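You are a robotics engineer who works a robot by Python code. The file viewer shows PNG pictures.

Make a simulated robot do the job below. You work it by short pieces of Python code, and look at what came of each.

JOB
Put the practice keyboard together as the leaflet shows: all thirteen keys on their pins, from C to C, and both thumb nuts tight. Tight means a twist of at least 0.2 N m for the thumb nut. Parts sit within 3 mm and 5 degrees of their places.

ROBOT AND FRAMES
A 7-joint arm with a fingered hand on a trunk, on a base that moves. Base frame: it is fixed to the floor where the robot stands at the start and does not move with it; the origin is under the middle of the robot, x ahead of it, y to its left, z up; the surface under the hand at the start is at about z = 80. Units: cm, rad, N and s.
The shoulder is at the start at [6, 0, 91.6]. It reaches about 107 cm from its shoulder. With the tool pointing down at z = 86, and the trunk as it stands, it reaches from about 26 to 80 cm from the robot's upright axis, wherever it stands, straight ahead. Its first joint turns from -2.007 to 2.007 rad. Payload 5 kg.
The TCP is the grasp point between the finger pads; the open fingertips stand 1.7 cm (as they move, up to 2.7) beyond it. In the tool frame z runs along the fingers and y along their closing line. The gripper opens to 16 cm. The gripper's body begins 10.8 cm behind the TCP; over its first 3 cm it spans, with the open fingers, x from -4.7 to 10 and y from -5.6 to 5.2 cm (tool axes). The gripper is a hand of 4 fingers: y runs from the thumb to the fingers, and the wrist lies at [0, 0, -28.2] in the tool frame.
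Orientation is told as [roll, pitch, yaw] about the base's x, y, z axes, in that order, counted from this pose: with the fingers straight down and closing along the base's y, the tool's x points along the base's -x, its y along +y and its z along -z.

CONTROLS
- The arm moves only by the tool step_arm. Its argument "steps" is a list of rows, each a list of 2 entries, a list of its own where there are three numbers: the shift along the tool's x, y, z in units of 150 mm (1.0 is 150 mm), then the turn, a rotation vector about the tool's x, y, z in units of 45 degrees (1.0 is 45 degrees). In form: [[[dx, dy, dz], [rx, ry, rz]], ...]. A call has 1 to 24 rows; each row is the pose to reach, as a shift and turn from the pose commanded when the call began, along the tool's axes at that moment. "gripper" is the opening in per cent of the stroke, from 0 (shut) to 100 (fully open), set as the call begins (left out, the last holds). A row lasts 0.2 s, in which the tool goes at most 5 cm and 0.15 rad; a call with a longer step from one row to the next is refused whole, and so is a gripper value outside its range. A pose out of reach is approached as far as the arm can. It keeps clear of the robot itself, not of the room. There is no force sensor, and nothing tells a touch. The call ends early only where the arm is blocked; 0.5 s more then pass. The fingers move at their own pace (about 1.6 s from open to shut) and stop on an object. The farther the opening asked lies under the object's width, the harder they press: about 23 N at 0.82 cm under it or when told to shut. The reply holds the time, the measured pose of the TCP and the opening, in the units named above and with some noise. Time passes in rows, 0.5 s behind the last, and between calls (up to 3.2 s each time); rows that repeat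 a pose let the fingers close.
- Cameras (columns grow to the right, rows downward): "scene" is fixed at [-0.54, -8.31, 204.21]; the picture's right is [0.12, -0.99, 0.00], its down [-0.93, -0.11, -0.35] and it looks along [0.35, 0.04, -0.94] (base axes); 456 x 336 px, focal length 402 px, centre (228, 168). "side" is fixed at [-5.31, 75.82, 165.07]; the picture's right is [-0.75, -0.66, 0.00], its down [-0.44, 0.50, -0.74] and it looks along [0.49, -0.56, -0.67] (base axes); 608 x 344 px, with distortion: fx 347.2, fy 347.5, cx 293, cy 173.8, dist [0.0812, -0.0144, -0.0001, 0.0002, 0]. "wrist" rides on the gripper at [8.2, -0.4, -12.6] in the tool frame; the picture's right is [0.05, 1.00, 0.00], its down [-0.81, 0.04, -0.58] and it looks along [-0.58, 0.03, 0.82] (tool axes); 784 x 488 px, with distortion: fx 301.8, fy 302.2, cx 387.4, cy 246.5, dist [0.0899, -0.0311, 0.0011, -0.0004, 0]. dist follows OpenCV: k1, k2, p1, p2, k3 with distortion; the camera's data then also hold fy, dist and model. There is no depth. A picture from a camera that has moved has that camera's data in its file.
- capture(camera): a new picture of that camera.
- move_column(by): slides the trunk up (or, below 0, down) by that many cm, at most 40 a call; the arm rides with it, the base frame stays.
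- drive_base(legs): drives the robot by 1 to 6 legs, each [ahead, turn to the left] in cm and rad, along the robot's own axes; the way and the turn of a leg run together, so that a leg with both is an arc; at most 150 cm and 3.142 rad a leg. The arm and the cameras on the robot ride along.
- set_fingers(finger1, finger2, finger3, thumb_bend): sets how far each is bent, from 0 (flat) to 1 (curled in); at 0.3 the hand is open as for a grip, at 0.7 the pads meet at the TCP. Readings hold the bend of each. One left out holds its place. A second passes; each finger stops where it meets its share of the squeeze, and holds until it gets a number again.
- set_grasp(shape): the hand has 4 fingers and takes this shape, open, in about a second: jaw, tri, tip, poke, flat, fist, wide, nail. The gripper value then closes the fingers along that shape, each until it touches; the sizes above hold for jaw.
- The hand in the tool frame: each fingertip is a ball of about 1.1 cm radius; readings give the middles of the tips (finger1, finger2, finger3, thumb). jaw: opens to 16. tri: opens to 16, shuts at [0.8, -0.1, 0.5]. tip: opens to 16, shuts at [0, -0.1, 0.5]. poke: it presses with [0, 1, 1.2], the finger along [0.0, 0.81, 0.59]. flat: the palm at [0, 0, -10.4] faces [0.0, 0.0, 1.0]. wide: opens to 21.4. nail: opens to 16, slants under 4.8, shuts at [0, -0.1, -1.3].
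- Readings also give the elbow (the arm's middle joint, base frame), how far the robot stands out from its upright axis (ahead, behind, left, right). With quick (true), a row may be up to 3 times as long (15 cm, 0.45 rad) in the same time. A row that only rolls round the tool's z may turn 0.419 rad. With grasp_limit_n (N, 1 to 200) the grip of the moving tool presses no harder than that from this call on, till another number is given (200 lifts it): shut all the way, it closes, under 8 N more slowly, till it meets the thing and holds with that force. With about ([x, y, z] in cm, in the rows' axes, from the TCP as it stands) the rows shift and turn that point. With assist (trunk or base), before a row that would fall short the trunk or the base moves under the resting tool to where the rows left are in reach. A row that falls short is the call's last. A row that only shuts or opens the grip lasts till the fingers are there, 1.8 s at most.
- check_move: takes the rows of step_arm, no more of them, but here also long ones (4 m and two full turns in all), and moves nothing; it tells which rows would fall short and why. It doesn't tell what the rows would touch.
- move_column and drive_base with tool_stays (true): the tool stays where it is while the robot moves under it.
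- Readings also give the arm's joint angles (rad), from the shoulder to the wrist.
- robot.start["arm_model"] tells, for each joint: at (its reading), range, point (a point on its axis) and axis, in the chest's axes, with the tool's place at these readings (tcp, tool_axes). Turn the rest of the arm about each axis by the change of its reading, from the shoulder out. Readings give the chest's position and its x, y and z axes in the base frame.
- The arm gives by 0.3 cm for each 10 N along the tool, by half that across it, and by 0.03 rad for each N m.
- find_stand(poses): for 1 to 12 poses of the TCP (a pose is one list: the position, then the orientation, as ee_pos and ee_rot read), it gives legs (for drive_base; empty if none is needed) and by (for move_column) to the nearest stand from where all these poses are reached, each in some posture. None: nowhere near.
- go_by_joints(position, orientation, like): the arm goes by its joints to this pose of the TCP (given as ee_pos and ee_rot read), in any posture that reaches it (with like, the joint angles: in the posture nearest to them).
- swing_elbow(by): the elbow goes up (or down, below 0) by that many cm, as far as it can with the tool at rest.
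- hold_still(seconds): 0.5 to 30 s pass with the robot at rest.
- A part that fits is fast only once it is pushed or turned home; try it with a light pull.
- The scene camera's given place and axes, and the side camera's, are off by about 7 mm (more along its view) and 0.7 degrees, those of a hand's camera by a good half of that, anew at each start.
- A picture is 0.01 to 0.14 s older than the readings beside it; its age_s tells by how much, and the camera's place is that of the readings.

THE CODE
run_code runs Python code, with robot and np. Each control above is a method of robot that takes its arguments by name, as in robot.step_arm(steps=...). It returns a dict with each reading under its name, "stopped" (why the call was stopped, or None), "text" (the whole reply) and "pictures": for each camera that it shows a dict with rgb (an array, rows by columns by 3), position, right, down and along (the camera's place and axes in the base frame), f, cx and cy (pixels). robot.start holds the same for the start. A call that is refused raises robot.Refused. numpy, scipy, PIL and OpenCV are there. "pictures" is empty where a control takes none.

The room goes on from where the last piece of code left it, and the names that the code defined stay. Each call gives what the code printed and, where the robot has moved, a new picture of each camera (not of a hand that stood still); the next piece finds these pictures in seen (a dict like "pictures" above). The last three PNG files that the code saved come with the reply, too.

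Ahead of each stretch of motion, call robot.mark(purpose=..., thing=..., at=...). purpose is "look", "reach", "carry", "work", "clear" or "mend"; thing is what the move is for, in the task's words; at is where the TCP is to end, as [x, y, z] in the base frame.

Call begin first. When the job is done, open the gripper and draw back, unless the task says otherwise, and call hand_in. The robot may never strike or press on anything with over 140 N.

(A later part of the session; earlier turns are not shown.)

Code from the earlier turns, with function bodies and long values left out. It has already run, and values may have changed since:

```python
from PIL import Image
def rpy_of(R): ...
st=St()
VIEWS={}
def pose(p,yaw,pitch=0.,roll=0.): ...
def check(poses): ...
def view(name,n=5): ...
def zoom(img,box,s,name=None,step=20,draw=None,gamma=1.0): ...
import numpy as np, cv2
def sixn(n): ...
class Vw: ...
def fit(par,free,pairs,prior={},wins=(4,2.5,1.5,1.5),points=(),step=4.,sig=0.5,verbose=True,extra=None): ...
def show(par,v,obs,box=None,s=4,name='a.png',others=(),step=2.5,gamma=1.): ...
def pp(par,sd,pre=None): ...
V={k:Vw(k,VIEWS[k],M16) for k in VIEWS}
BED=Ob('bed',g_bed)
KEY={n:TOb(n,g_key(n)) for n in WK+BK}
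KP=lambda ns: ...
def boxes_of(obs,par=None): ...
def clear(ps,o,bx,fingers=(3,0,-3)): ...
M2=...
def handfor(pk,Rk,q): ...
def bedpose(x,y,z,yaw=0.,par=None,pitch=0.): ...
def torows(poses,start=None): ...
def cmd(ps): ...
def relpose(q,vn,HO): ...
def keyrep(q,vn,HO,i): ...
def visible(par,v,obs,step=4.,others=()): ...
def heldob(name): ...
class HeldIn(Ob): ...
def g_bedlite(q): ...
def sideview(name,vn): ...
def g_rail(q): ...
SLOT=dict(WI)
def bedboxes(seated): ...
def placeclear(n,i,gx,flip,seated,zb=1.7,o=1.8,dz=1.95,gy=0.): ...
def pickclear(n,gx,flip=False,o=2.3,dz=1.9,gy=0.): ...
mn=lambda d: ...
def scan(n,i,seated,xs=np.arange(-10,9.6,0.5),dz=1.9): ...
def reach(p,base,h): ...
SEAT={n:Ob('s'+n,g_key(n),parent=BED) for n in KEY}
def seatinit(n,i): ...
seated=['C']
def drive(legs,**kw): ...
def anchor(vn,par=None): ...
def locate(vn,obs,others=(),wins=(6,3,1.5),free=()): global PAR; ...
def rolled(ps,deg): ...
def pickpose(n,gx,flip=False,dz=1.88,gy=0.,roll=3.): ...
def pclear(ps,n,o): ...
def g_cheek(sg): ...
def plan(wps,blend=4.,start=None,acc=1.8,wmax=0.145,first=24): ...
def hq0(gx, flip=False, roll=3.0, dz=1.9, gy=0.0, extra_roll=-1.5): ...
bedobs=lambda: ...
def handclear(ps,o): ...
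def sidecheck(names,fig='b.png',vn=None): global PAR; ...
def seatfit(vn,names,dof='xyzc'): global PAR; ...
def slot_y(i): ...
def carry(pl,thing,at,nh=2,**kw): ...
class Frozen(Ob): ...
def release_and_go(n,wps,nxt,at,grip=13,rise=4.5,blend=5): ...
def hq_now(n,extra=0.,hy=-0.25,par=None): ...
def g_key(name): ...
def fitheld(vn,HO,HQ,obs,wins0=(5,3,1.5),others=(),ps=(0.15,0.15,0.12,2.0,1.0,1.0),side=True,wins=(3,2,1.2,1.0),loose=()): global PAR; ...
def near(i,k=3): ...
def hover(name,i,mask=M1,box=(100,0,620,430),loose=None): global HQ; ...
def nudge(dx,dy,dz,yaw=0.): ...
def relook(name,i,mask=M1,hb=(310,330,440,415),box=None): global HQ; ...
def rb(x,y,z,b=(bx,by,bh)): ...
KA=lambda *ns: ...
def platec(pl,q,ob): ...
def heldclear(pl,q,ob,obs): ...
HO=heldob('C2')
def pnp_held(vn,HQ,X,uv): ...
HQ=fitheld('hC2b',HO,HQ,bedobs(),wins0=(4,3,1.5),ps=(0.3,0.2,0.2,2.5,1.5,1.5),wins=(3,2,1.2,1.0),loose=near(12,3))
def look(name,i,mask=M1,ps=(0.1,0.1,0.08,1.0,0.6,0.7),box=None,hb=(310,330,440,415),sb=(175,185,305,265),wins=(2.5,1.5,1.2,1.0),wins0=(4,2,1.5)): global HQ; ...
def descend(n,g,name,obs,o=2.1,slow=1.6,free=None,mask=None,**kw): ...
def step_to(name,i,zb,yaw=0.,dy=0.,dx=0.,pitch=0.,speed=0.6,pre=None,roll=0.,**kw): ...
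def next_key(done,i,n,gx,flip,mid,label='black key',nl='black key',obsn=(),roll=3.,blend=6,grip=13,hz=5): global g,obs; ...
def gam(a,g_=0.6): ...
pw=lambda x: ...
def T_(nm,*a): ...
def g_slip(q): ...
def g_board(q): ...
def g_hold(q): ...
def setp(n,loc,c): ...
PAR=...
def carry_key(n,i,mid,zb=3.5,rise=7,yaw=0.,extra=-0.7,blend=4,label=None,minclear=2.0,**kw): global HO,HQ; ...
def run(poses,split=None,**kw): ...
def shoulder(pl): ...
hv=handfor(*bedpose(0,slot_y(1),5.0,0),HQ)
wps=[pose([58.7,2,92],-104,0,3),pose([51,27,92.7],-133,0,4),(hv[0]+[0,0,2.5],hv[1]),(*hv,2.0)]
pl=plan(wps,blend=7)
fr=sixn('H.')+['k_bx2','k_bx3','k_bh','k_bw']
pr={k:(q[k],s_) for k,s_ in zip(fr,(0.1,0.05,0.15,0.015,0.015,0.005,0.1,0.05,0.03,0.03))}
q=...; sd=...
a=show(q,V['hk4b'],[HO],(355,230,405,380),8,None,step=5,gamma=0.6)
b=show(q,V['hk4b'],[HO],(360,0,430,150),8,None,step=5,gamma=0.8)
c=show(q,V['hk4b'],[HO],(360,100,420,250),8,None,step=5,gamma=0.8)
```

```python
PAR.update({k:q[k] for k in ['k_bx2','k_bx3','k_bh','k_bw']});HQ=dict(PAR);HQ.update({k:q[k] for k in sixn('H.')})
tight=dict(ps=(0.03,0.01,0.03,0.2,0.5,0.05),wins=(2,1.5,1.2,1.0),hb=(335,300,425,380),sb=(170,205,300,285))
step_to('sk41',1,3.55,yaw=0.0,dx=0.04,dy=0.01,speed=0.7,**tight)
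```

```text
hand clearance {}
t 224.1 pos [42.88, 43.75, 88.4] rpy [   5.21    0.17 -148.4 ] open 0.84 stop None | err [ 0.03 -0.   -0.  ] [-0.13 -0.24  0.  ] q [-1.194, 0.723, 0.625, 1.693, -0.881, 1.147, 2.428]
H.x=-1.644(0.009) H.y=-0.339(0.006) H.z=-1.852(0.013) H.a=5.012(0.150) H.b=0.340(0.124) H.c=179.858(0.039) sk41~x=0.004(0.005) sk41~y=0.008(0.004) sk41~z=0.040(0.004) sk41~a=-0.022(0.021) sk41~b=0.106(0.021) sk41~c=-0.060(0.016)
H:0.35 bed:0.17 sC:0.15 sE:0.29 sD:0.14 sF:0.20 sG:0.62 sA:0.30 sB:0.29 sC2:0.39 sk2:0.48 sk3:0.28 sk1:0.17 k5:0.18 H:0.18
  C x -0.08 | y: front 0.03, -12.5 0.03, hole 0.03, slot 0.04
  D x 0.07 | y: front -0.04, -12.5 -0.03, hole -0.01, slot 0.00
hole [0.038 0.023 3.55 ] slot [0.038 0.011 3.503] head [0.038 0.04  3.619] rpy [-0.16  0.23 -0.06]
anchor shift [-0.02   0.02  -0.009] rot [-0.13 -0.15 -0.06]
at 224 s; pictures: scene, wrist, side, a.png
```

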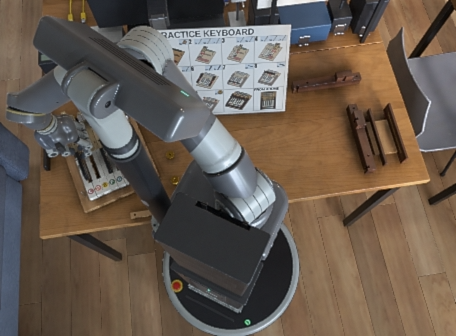

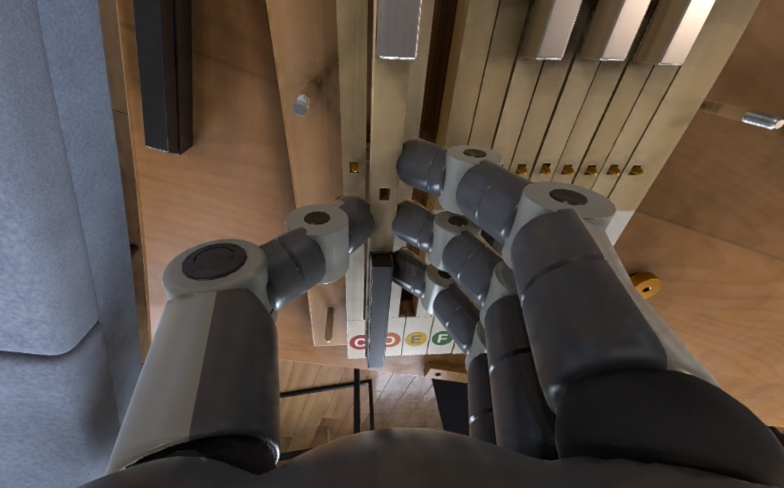

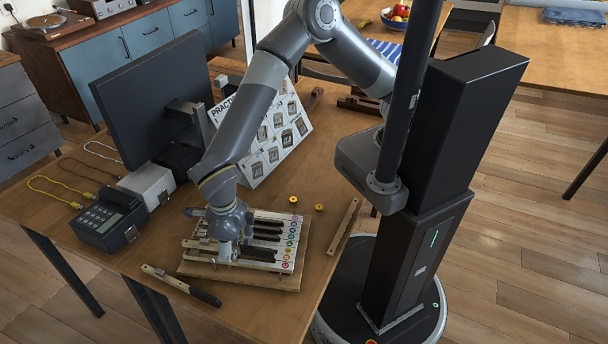

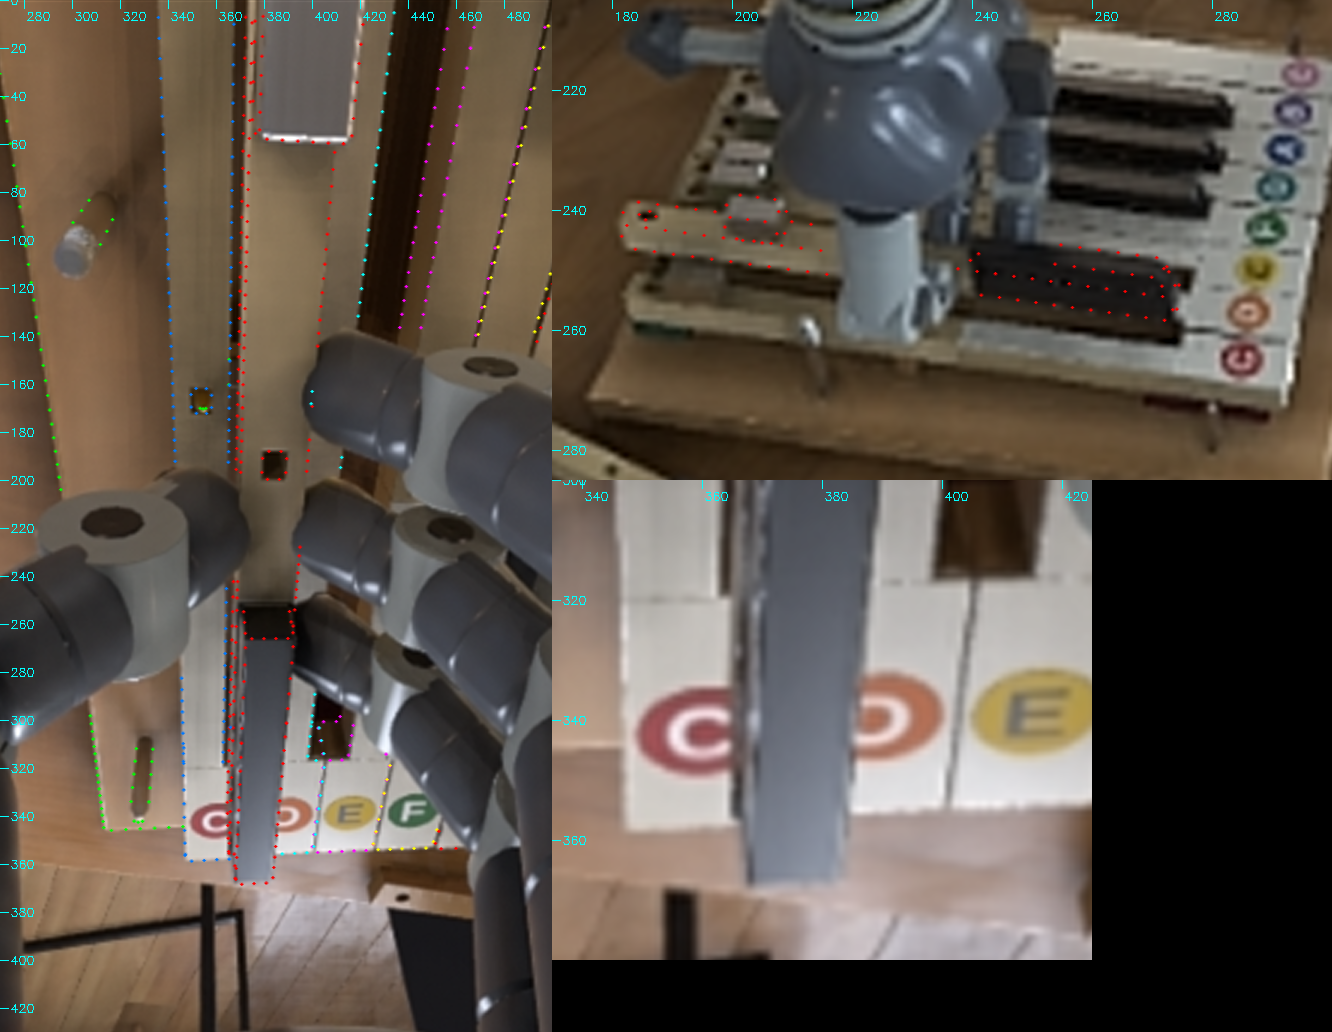

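```python
step_to('sk42',1,1.83,yaw=0.0,dx=0.06,dy=0.015,speed=0.5,**{**tight,'ps':(0.08,0.04,0.08,0.6,1.0,0.3)})
```

```text
hand clearance {'pins': (0.36, 'T'), 'C': (0.06, 'T'), 'D': (0.36, '3')}
t 225.3 pos [42.84, 43.73, 86.77] rpy [   4.64    0.4  -148.4 ] open 0.85 stop None | err [-0.01 -0.04  0.1 ] [0.36 0.13 0.01] q [-1.182, 0.749, 0.635, 1.707, -0.904, 1.108, 2.464]
H.x=-1.659(0.009) H.y=-0.332(0.011) H.z=-1.837(0.016) H.a=4.994(0.274) H.b=0.104(0.095) H.c=180.031(0.054) sk42~x=-0.035(0.004) sk42~y=0.053(0.004) sk42~z=-0.009(0.003) sk42~a=-0.148(0.020) sk42~b=0.027(0.020) sk42~c=-0.022(0.014)
H:0.34 bed:0.13 sC:0.18 sE:0.34 sD:0.16 sF:0.18 sG:0.71 sA:0.30 sB:0.26 sC2:0.17 sk2:0.36 sk3:0.25 sk1:0.18 k5:0.21 H:0.26
  C x -0.09 | y: front 0.00, -12.5 0.01, hole 0.02, slot 0.04
  D x 0.07 | y: front -0.05, -12.5 -0.04, hole -0.01, slot 0.01
hole [0.081 0.006 1.941] slot [0.081 0.039 1.986] head [ 0.081 -0.043  1.873] rpy [ 0.23 -0.22  0.16]
anchor shift [ 0.01  -0.006  0.095] rot [ 0.21  0.13 -0.03]
at 225 s; pictures: scene, wrist, side, a.png
```

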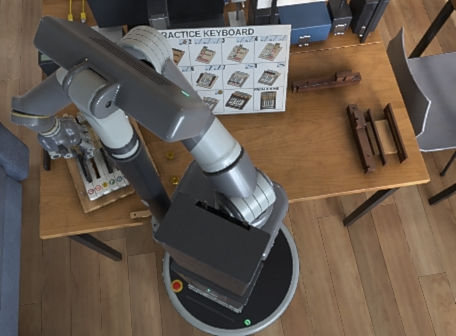

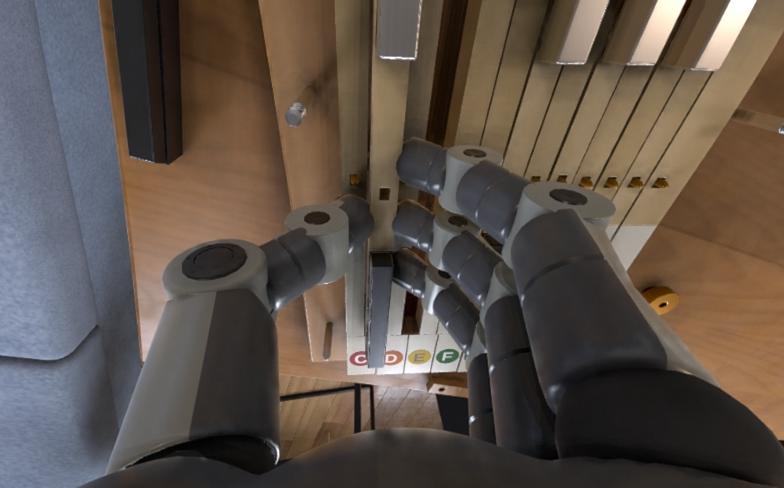

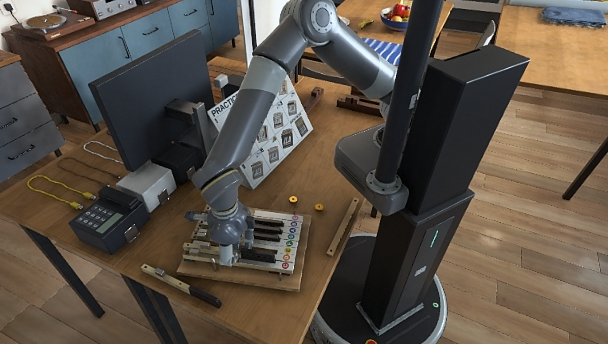

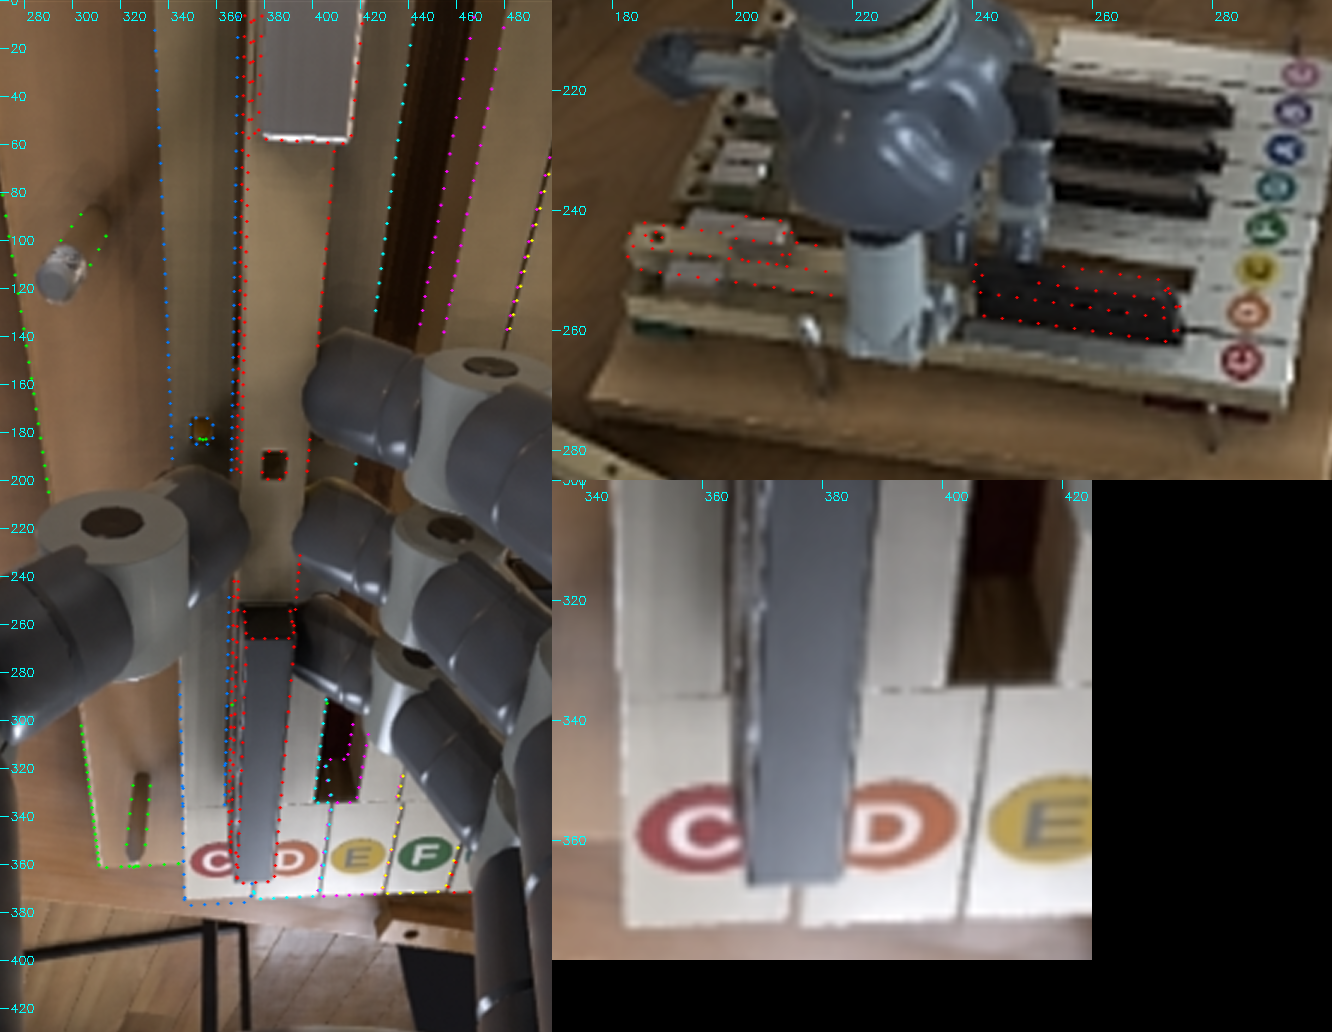

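```python
seatinit('k4',1);SLOT['k4']=1
pb,Rb=BED.T(PAR);p5,R5=KEY['k5'].T(PAR);print('k5 in bed frame',np.round(Rb.T@(p5-pb),2),np.degrees(PAR['k5.c'])-np.degrees(np.arctan2(Rb[1,0],Rb[0,0])))
bx=boxes_of([BED]+[SEAT['C']]);bb=bedboxes(seated+['k4'])
for flip in(0,1):
  for gx in(-4.5,-3.5,-2.5,-1.5,-0.5,0.5,0.9,1.1,1.3,1.5,2):
    s=-1 if flip else 1
    g=pickpose('k5',gx,flip,gy=s*0.25 if not flip else 0.05,roll=3,dz=2.02);c=clear(g,1.9,bx)
    q=dict(PAR);q.update({'H.x':gx*(1 if flip else -1),'H.y':-0.27,'H.z':-1.92,'H.a':np.radians(4.5 if flip else -4.5),'H.b':0,'H.c':np.pi if flip else 0})
    ps=handfor(*bedpose(0,slot_y(3),1.9),q)
    print(flip,gx,'pick',c,'place',{k:v for k,v in clear(ps,1.0,bb).items() if v[0]<0.3})
```

```text
k5 in bed frame [11.12  7.26 -2.99] -16.677617278093724
0 -4.5 pick {'bed': (0.89, 'T')} place {'E': (0.22, 'T'), 'F': (0.28, 'T'), 'k4': (-0.42, '2')}
0 -3.5 pick {'bed': (0.64, 'T')} place {'pins': (-0.02, '3'), 'E': (0.22, 'T'), 'F': (0.28, 'T'), 'k4': (-0.42, '2')}
0 -2.5 pick {'bed': (0.39, 'T'), 'sC': (0.49, 'T')} place {'pins': (-0.02, '3'), 'E': (0.22, 'T'), 'F': (0.28, 'T'), 'k4': (-0.42, '1')}
0 -1.5 pick {'bed': (0.14, 'T'), 'sC': (-0.11, 'T')} place {'E': (0.22, 'T'), 'F': (0.28, 'T'), 'k4': (-0.42, '1')}
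0 -0.5 pick {'bed': (-0.11, 'T'), 'sC': (-0.4, 'T')} place {'pins': (-0.32, 'T'), 'E': (0.22, 'T'), 'F': (0.28, 'T'), 'k4': (-0.42, '1')}
0 0.5 pick {'bed': (-0.37, 'T'), 'sC': (-0.66, 'T')} place {'pins': (-0.32, 'T'), 'E': (0.22, 'T'), 'F': (0.28, 'T'), 'k4': (0.02, '1')}
0 0.9 pick {'bed': (-0.47, 'T'), 'sC': (-0.76, 'T')} place {'pins': (-0.1, 'T'), 'E': (0.22, 'T'), 'F': (0.28, 'T')}
0 1.1 pick {'bed': (-0.51, 'T'), 'sC': (-0.81, 'T')} place {'pins': (0.04, 'T'), 'E': (0.22, 'T'), 'F': (0.28, 'T'), 'k4': (0.14, '3')}
0 1.3 pick {'bed': (-0.56, 'T'), 'sC': (-0.85, 'T')} place {'pins': (0.2, 'T'), 'E': (0.22, 'T'), 'F': (0.28, 'T'), 'k4': (-0.05, '3')}
0 1.5 pick {'bed': (-0.6, 'T'), 'sC': (-0.84, 'T')} place {'E': (0.22, 'T'), 'F': (0.28, 'T'), 'k4': (-0.24, '3')}
0 2 pick {'bed': (-0.73, 'T'), 'sC': (-0.64, 'T')} place {'pins': (0.25, '1'), 'E': (0.22, 'T'), 'F': (0.28, 'T'), 'k4': (-0.65, '3')}
1 -4.5 pick {'bed': (0.07, '1'), 'sC': (0.86, '1')} place {'D': (0.22, 'T'), 'k4': (-0.58, 'T')}
1 -3.5 pick {'bed': (-0.13, '1'), 'sC': (0.61, '1')} place {'pins': (-0.02, '1'), 'D': (0.22, 'T'), 'k4': (-0.58, 'T')}
1 -2.5 pick {'bed': (-0.36, '1'), 'sC': (0.34, '1')} place {'pins': (-0.02, '1'), 'D': (0.22, 'T'), 'k4': (-0.16, 'T')}
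1 -1.5 pick {'bed': (-0.56, '1'), 'sC': (0.16, '1')} place {'D': (0.22, 'T'), 'k4': (0.28, 'T')}
1 -0.5 pick {'bed': (-0.79, '1'), 'sC': (0.39, '1')} place {'pins': (-0.32, 'T'), 'D': (0.22, 'T'), 'k4': (0.28, 'T')}
1 0.5 pick {'bed': (-0.87, '1'), 'sC': (0.21, '1')} place {'pins': (-0.32, 'T'), 'D': (0.22, 'T'), 'k4': (0.28, 'T')}
1 0.9 pick {'bed': (-0.53, '1'), 'sC': (0.23, '2')} place {'pins': (-0.1, 'T'), 'D': (0.22, 'T'), 'k4': (0.28, 'T')}
1 1.1 pick {'bed': (-0.48, '2'), 'sC': (0.18, '2')} place {'pins': (0.04, 'T'), 'D': (0.22, 'T'), 'k4': (0.28, 'T')}
1 1.3 pick {'bed': (-0.52, '2'), 'sC': (0.16, '2')} place {'pins': (0.2, 'T'), 'D': (0.22, 'T'), 'k4': (0.28, 'T')}
1 1.5 pick {'bed': (-0.56, '2'), 'sC': (0.16, '2')} place {'D': (0.22, 'T'), 'k4': (0.28, 'T')}
1 2 pick {'bed': (-0.66, '2'), 'sC': (0.28, '2')} place {'pins': (0.25, '3'), 'D': (0.22, 'T'), 'k1': (0.21, '1'), 'k4': (0.28, 'T')}
at 225 s; pictures: none, as the robot has not moved
```

```python
g=pickpose('k5',-6,1,gy=0.0,roll=3.,dz=1.95);print(clear(g,2.1,boxes_of([BED,SEAT['C']])))
hv=(g[0]+[0,0,7],g[1])
r=release_and_go('black key',[(*hv,3.0)],'black key',g[0],blend=3,rise=4.5)
if r is not None:
    seated.append('k4');seatinit('k4',1)
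    sidecheck(['k4'])
    view('pk5',4);V['pk5']=Vw('pk5',VIEWS['pk5'],M2)
    obs=KA('k5')+[BED]+[SEAT[n] for n in seated]
    locate('pk5',obs,free=['k5'])
    show(PAR,V['pk5'],obs,(0,0,784,488),1.7,'a.png',step=4)
```

```text
{'bed': (0.27, '1')}
7 rows; check: every row is in reach
fingertips at the last pose, as now bent (base frame): [[46.5, 56.0, 88.3], [43.6, 55.3, 88.3], [40.7, 54.5, 88.3], [42.9, 58.1, 88.5]]
t 226.6 pos [42.86, 43.69, 86.72] rpy [   4.76    0.4  -148.4 ] open 2.31 stop None | err [ 0.   -0.07 -0.07] [ 0.05 -0.06  0.04] q [-1.183, 0.75, 0.635, 1.707, -0.906, 1.108, 2.464]
t 228.6 pos [43.36, 56.34, 88.78] rpy [ 3.1500e+00 -1.1000e-01 -1.6518e+02] open 2.1 stop None | err [ 0.05 -0.04 -0.15] [-0.18  0.07  0.07] q [-1.382, 0.974, 0.55, 1.161, -0.909, 1.405, 2.517]
k4 height at head -0.05, balance 0.18, rear 0.36
  pk5/k5 n=220 med 0.28 in0.5 0.72;  pk5/bed n=48 med 0.32 in0.5 0.60;  pk5/sC n=77 med 0.80 in0.5 0.30;  pk5/sE n=90 med 0.58 in0.5 0.36;  pk5/sD n=75 med 0.21 in0.5 0.67;  pk5/sF n=69 med 0.27 in0.5 0.78;  pk5/sG n=68 med 0.48 in0.5 0.51;  pk5/sA n=56 med 0.36 in0.5 0.80;  pk5/sB n=17 med 0.18 in0.5 0.88;  pk5/sC2 n=37 med 0.54 in0.5 0.49;  pk5/sk2 n=79 med 0.50 in0.5 0.49;  pk5/sk3 n=75 med 0.26 in0.5 0.85;  pk5/sk1 n=97 med 0.25 in0.5 0.78;  pk5/sk4 n=77 med 0.53 in0.5 0.48;
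moved {'k5.x': 0.01, 'k5.y': 0.02, 'k5.c': -0.16}
pk5~x=-0.028(0.011) pk5~y=0.034(0.011) pk5~z=0.014(0.022) pk5~a=-0.019(0.041) pk5~b=0.038(0.062) pk5~c=-0.168(0.032)
anchor shift [ 0.063  0.034 -0.098] rot [-0.11  0.12 -0.22]
at 229 s; pictures: scene, wrist, side, b.png, a.png
```

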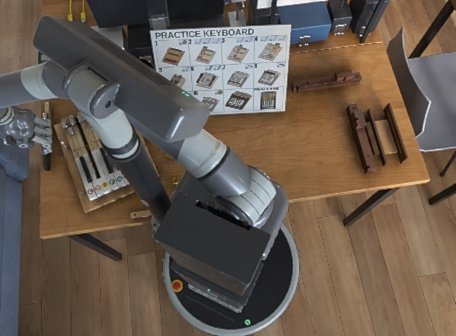

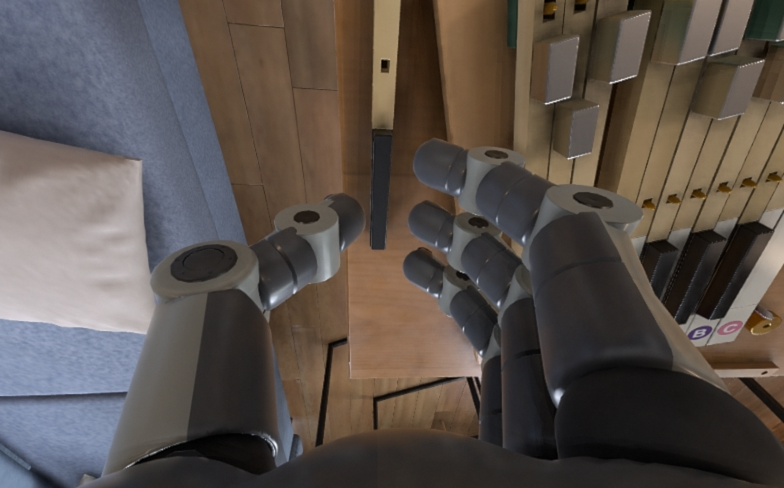

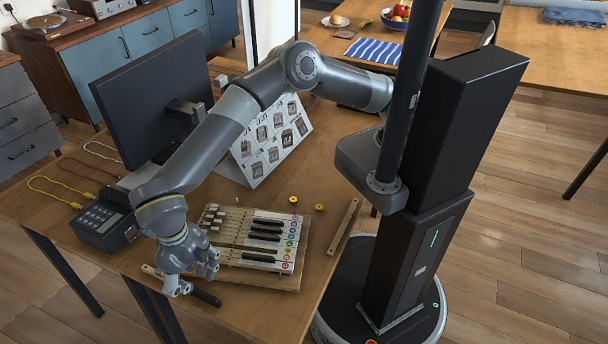

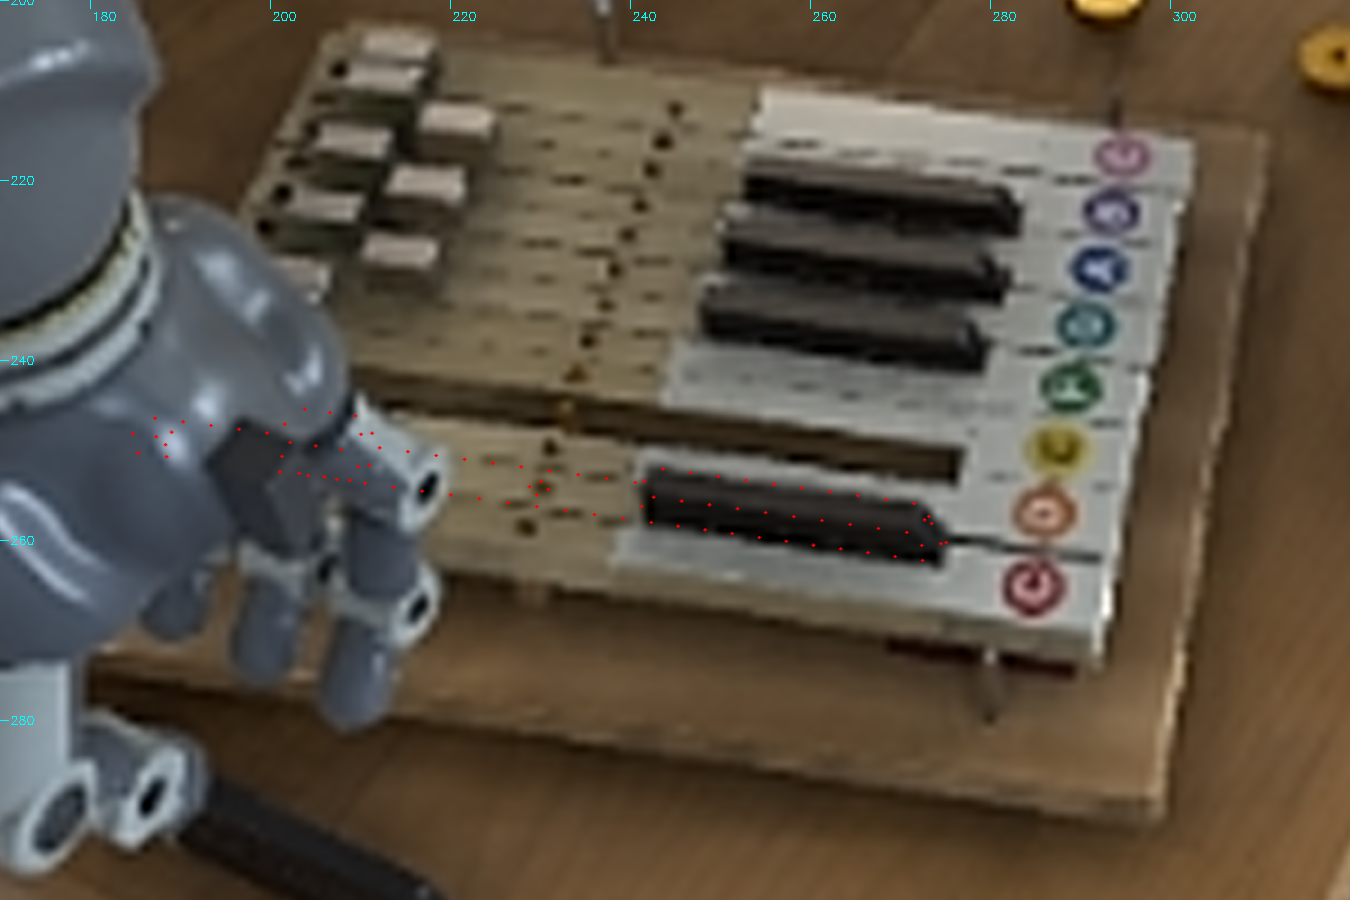

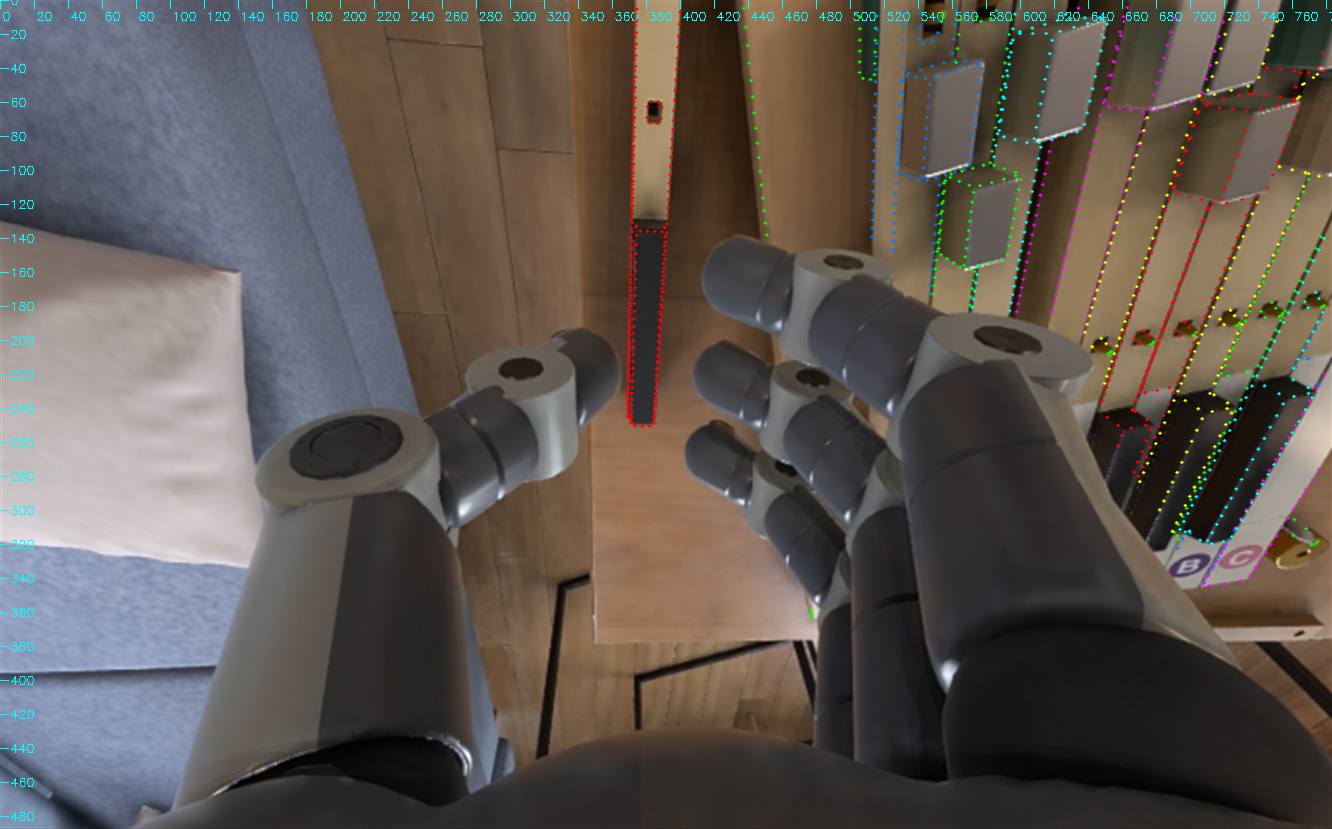

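```python
g=pickpose('k5',-6.5,1,gy=-0.05,roll=3.,dz=1.95);print(clear(g,2.1,boxes_of([BED])),handclear(g,2.1))
if min(v[0] for v in {**handclear(g,2.1),'z':(9,)}.values())>0.15:
    descend('k5',g,'gk5',obs)
    show(PAR,V['gk5'],obs,(0,0,784,488),1.7,'a.png',step=4)
```

```text
{'bed': (0.36, '1')} {'stud': (0.14, '2')}
at 229 s; pictures: none, as the robot has not moved
```

```python
for gx in(-6,-7,-8,-8.5,-9):
    for roll in(3,5,7):
        g=pickpose('k5',gx,1,gy=-0.05,roll=roll,dz=1.95)
        worst=min(min([v[0] for v in handclear((g[0]-d*R5[:,0],g[1]),1.0).values()]+[9]) for d in np.arange(0,6,0.5))
        print(gx,roll,clear(g,2.1,boxes_of([BED])),handclear(g,2.1),'drag',worst)
```

```text
-6 3 {'bed': (0.26, '1')} {'stud': (0.02, '2')} drag 0.19
-6 5 {'bed': (0.34, '1')} {'stud': (0.2, '2')} drag 0.37
-6 7 {'bed': (0.41, '1')} {'stud': (0.41, '2')} drag 0.55
-7 3 {'bed': (0.47, '1')} {'stud': (0.29, '2')} drag 0.19
-7 5 {'bed': (0.56, '1')} {'stud': (0.47, '2')} drag 0.37
-7 7 {'bed': (0.65, '1')} {'stud': (0.66, '2')} drag 0.55
-8 3 {'bed': (0.7, '1')} {'stud': (0.24, '1')} drag 0.19
-8 5 {'bed': (0.79, '1')} {'stud': (0.41, '1')} drag 0.37
-8 7 {'bed': (0.88, '1')} {'stud': (0.59, '1')} drag 0.56
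-8.5 3 {'bed': (0.8, '1')} {'stud': (0.05, '1')} drag 0.19
-8.5 5 {'bed': (0.91, '1')} {'stud': (0.23, '1')} drag 0.37
-8.5 7 {'bed': (0.99, '1')} {'stud': (0.43, '1')} drag 0.56
-9 3 {'bed': (0.91, '1')} {'stud': (0.02, '1')} drag 0.2
-9 5 {} {'stud': (0.2, '1')} drag 0.37
-9 7 {} {'stud': (0.41, '1')} drag 0.56
at 229 s; pictures: none, as the robot has not moved
```

```python
g=pickpose('k5',-7.2,1,gy=-0.08,roll=6.,dz=1.95)
descend('k5',g,'gk5',obs)
show(PAR,V['gk5'],obs,(0,0,784,488),1.7,'a.png',step=4)
```

```text
clear {}
5 rows; check: every row is in reach
fingertips at the last pose, as now bent (base frame): [[45.6, 54.7, 81.5], [42.7, 53.9, 81.4], [39.8, 53.2, 81.5], [41.6, 58.2, 81.2]]
t 229.9 pos [42.16, 56.23, 82.05] rpy [   5.56    0.34 -165.24] open 2.1 stop None | err [-0.01  0.19  0.22] [ 0.51 -0.22  0.17] q [-1.436, 1.075, 0.503, 1.14, -0.92, 1.346, 2.574]
  gk5/k5 n=223 med 0.26 in0.5 0.77;  gk5/bed n=30 med 0.32 in0.5 0.67;  gk5/sC n=91 med 0.46 in0.5 0.54;  gk5/sE n=69 med 0.15 in0.5 0.86;  gk5/sD n=50 med 0.12 in0.5 0.94;  gk5/sF n=54 med 0.38 in0.5 0.67;  gk5/sG n=3 med 1.08 in0.5 0.33;  gk5/sA n=5 med 0.39 in0.5 0.60;  gk5/sB n=6 med 0.14 in0.5 0.83;  gk5/sk3 n=10 med 0.12 in0.5 0.90;  gk5/sk1 n=38 med 0.52 in0.5 0.47;  gk5/sk4 n=72 med 0.61 in0.5 0.38;
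moved {'k5.x': -0.01, 'k5.y': 0.06, 'k5.c': 0.03}
gk5~x=-0.044(0.013) gk5~y=0.121(0.020) gk5~z=0.078(0.018) gk5~a=-0.120(0.040) gk5~b=0.043(0.057) gk5~c=-0.047(0.049)
anchor shift [-0.016  0.226  0.347] rot [ 0.39 -0.22  0.08]
TCP in part frame [-7.16  0.08  2.2 ] rpy [   5.68    0.31 -165.33]
at 230 s; pictures: scene, wrist, side, a.png
```

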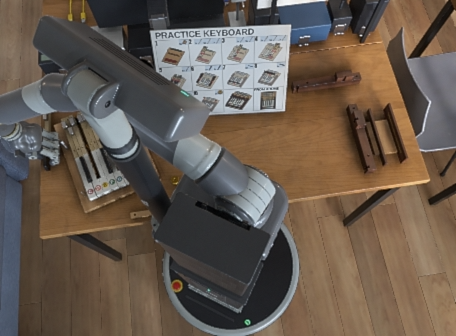

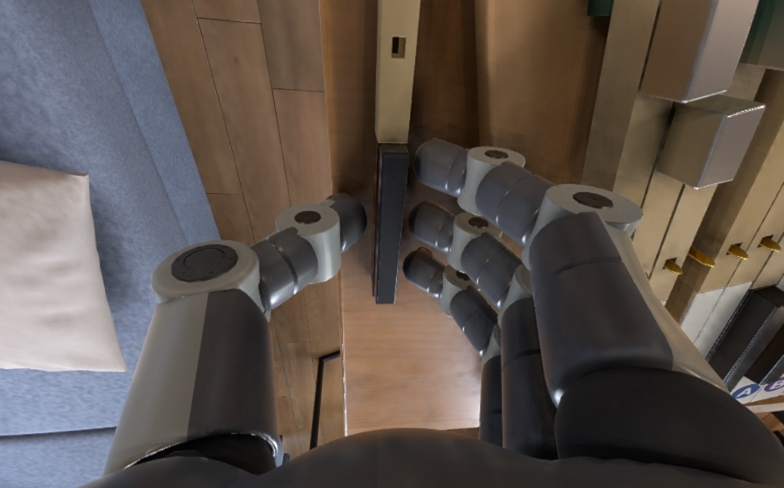

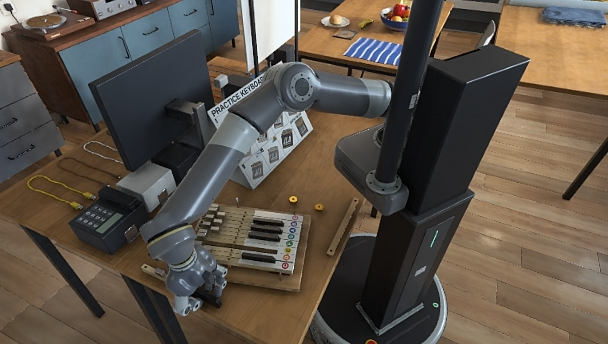

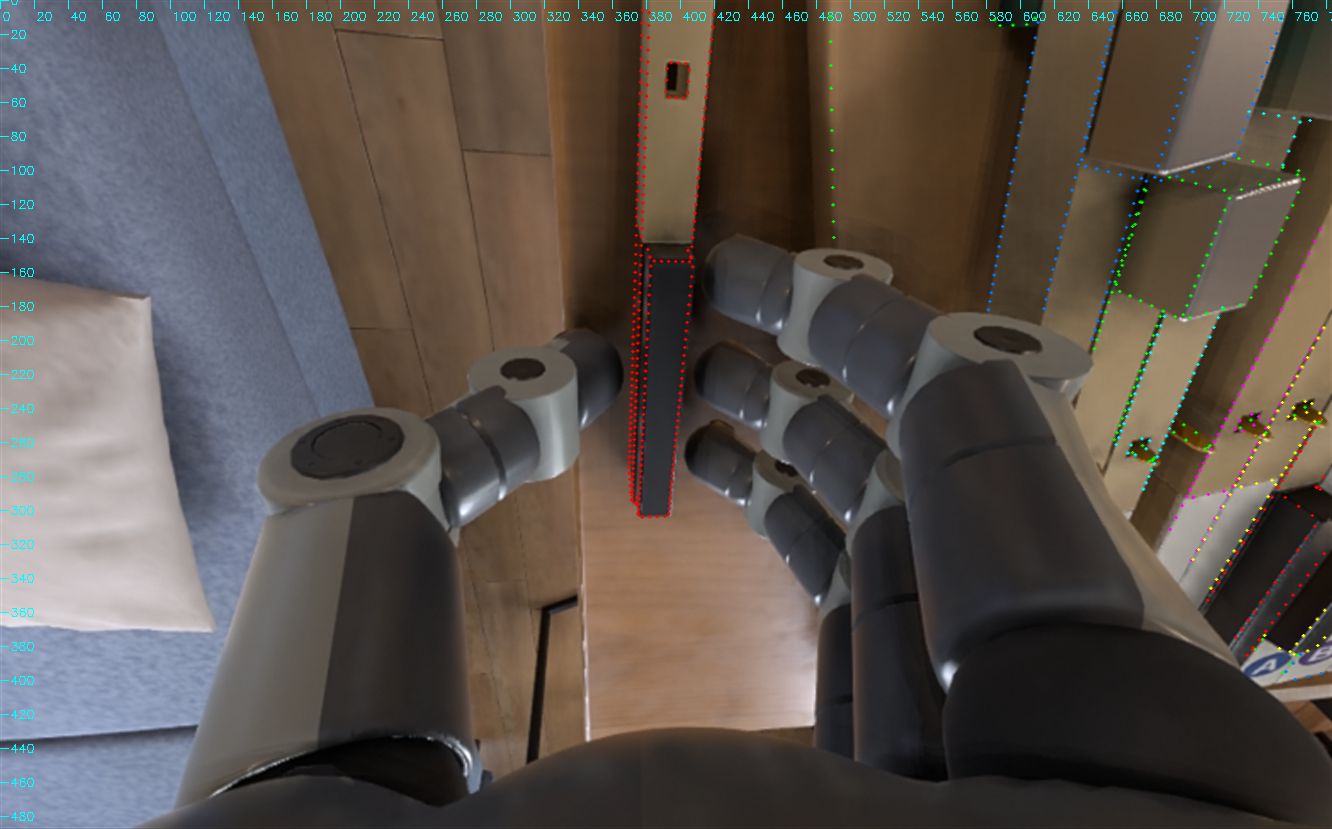

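```python
p5,R5=KEY['k5'].T(PAR);p0,R_0=st.p.copy(),st.R.copy()
tg=(p0-8.7*R5[:,0]+[0,0,0.0],R_0)
pl=plan([(*tg,2.5)]);r=check(pl)
if 'every row' in r['text']:
    robot.mark(purpose='work',thing='black key',at=list(map(float,tg[0])))
    run([(st.p,st.R)]*2+pl,gripper=0)
    robot.mark(purpose='reach',thing='black key',at=list(map(float,p0)))
    run([(st.p,st.R)]+plan([(p0+[0,0,-0.2],R_0,2.5)]),gripper=13)
    PAR['k5.x']-=8.7*R5[0,0];PAR['k5.y']-=8.7*R5[1,0]
    view('gk5b',4);V['gk5b']=Vw('gk5b',VIEWS['gk5b'],M2)
    locate('gk5b',obs[1:],others=obs[:1],wins=(4,2,1.3))
    pr={k:(PAR[k],0.4 if k[-1]!='c' else 0.03) for k in KP(['k5'])}
    PAR,sd=fit(PAR,KP(['k5']),[(V['gk5b'],KA('k5'),[])],pr,wins=(8,5,3,1.5))
    p5,R5=KEY['k5'].T(PAR);print('TCP',np.round(R5.T@(st.p-p5),2),np.degrees(rpy_of(st.R)),np.degrees(PAR['k5.c']))
    show(PAR,V['gk5b'],obs,(0,0,784,488),1.7,'a.png',step=4)
```

```text
5 rows; check: every row is in reach
fingertips at the last pose, as now bent (base frame): [[37.2, 52.5, 81.5], [34.3, 51.7, 81.4], [31.4, 51.0, 81.5], [33.2, 55.9, 81.2]]
t 232.1 pos [33.91, 54.02, 82.05] rpy [   5.61    0.63 -165.36] open 0.91 stop None | err [ 0.17 -0.05 -0.13] [ 0.15 -0.3  -0.03] q [-1.496, 0.997, 0.539, 1.323, -0.911, 1.257, 2.775]
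t 234.6 pos [41.88, 56.13, 82.05] rpy [   5.33    0.17 -165.07] open 1.86 stop None | err [-0.28 -0.14  0.07] [0.31 0.22 0.26] q [-1.424, 1.073, 0.525, 1.15, -0.934, 1.344, 2.583]
  gk5b/bed n=32 med 0.52 in0.5 0.47;  gk5b/sC n=98 med 0.43 in0.5 0.56;  gk5b/sE n=67 med 0.16 in0.5 0.85;  gk5b/sD n=57 med 0.16 in0.5 0.96;  gk5b/sF n=51 med 0.41 in0.5 0.51;  gk5b/sG n=2 med 1.45 in0.5 0.00;  gk5b/sA n=6 med 0.51 in0.5 0.50;  gk5b/sB n=5 med 0.25 in0.5 0.80;  gk5b/sk3 n=8 med 0.36 in0.5 0.75;  gk5b/sk1 n=33 med 0.43 in0.5 0.64;  gk5b/sk4 n=76 med 0.66 in0.5 0.29;
gk5b~x=-0.065(0.014) gk5b~y=0.014(0.025) gk5b~z=0.029(0.026) gk5b~a=-0.010(0.055) gk5b~b=0.044(0.065) gk5b~c=0.056(0.050)
anchor shift [-0.293 -0.05   0.127] rot [0.35 0.29 0.22]
  gk5b/k5 n=351 med 0.23 in0.5 0.77;
TCP [1.17 0.14 2.12] [ 5.27053703e+00  1.12139922e-01 -1.65103676e+02] 14.95860606179117
at 235 s; pictures: scene, wrist, side, a.png
```

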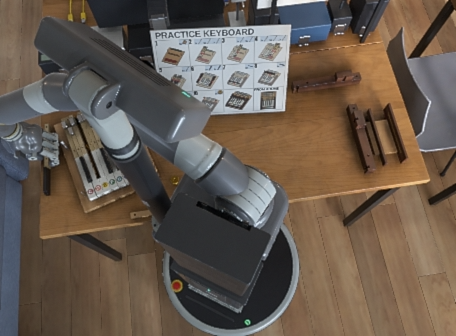

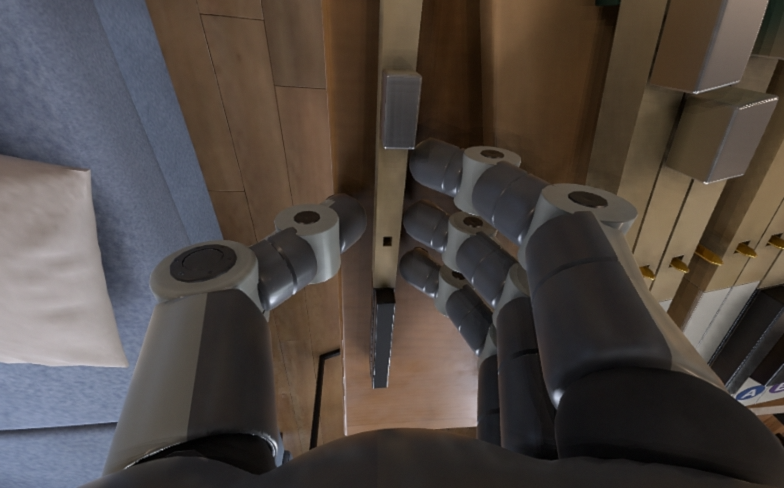

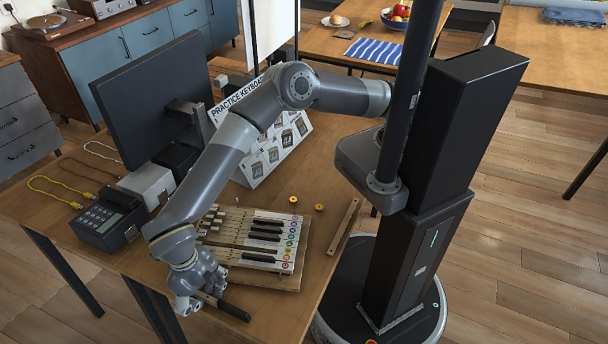

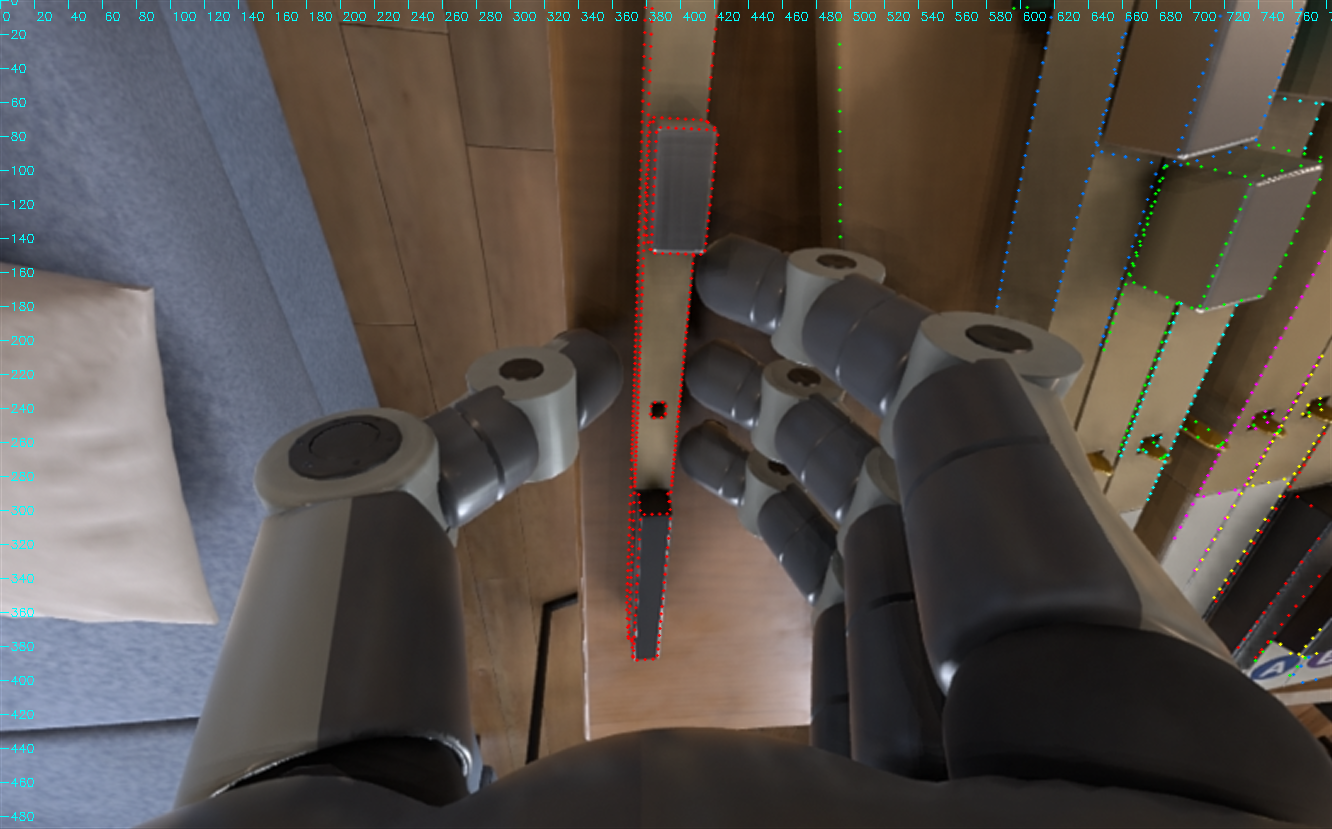

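```python
run([(st.p+R5@np.array([0.38,-0.1,-0.14]),st.R)])
carry_key('k5',3,[],zb=4.3,rise=10,extra=0.3,blend=3,label='black key',box=(130,0,650,430))
```

```text
t 235.2 pos [42.35, 56.17, 82.03] rpy [   5.21    0.23 -165.07] open 1.95 stop None | err [ 0.09 -0.05  0.07] [ 0.08 -0.1   0.03] q [-1.421, 1.077, 0.524, 1.145, -0.934, 1.342, 2.574]
expected in hand [ 1.55 -0.25 -1.9 ] [ 5.000e+00  1.000e-01 -1.799e+02]
[9]
9 rows; check: every row is in reach
fingertips at the last pose, as now bent (base frame): [[50.7, 42.9, 88.4], [48.1, 41.3, 88.4], [45.6, 39.8, 88.5], [46.0, 44.9, 88.4]]
held part/hand to leaflet 22.5, to shoulder axis 45.7
to trunk plate 27.4
held part to others {}
t 238.3 pos [46.97, 43.0, 88.95] rpy [ 5.8400e+00  1.1000e-01 -1.4897e+02] open 1.03 stop None | err [ 0.05 -0.14 -0.24] [-0.75 -0.45 -0.34] q [-1.141, 0.723, 0.607, 1.663, -0.881, 1.178, 2.342]
H.x=1.597(0.015) H.y=-0.390(0.014) H.z=-1.916(0.019) H.a=6.066(0.374) H.b=-0.099(0.091) H.c=-179.315(0.054) hk5~x=0.018(0.008) hk5~y=-0.036(0.008) hk5~z=-0.086(0.006) hk5~a=-0.011(0.039) hk5~b=-0.018(0.023) hk5~c=-0.006(0.023)
H:0.28 bed:0.14 sC:0.22 sE:0.11 sD:0.16 sF:0.40 sG:0.29 sA:0.32 sB:0.43 sC2:0.24 sk2:0.31 sk3:0.27 sk1:0.32 sk4:0.37 H:0.25
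  C x -0.06 | y: front 0.14, -12.5 0.11, hole 0.03, slot -0.05
  E x 0.06 | y: front 0.05, -12.5 0.05, hole 0.02, slot 0.00
  D x 0.06 | y: front -0.09, -12.5 -0.08, hole -0.03, slot 0.01
  F x 0.07 | y: front 0.14, -12.5 0.12, hole 0.07, slot 0.02
  G x -0.01 | y: front 0.08, -12.5 0.07, hole 0.04, slot 0.01
  k3 x 0.04 | y: front 0.03, -12.5 0.01, hole -0.03, slot -0.06
  k1 x -0.02 | y: front -0.02, -12.5 -0.01, hole -0.00, slot 0.01
  k4 x -0.02 | y: front 0.00, -12.5 0.00, hole 0.01, slot 0.02
hole [-0.008 -0.104  3.972] slot [-0.008 -0.044  4.001] head [-0.008 -0.194  3.928] rpy [ 0.2  -0.14  0.3 ]
anchor shift [ 0.144 -0.17  -0.293] rot [-0.77 -0.47 -0.34]
at 238 s; pictures: scene, wrist, side, a.png
```

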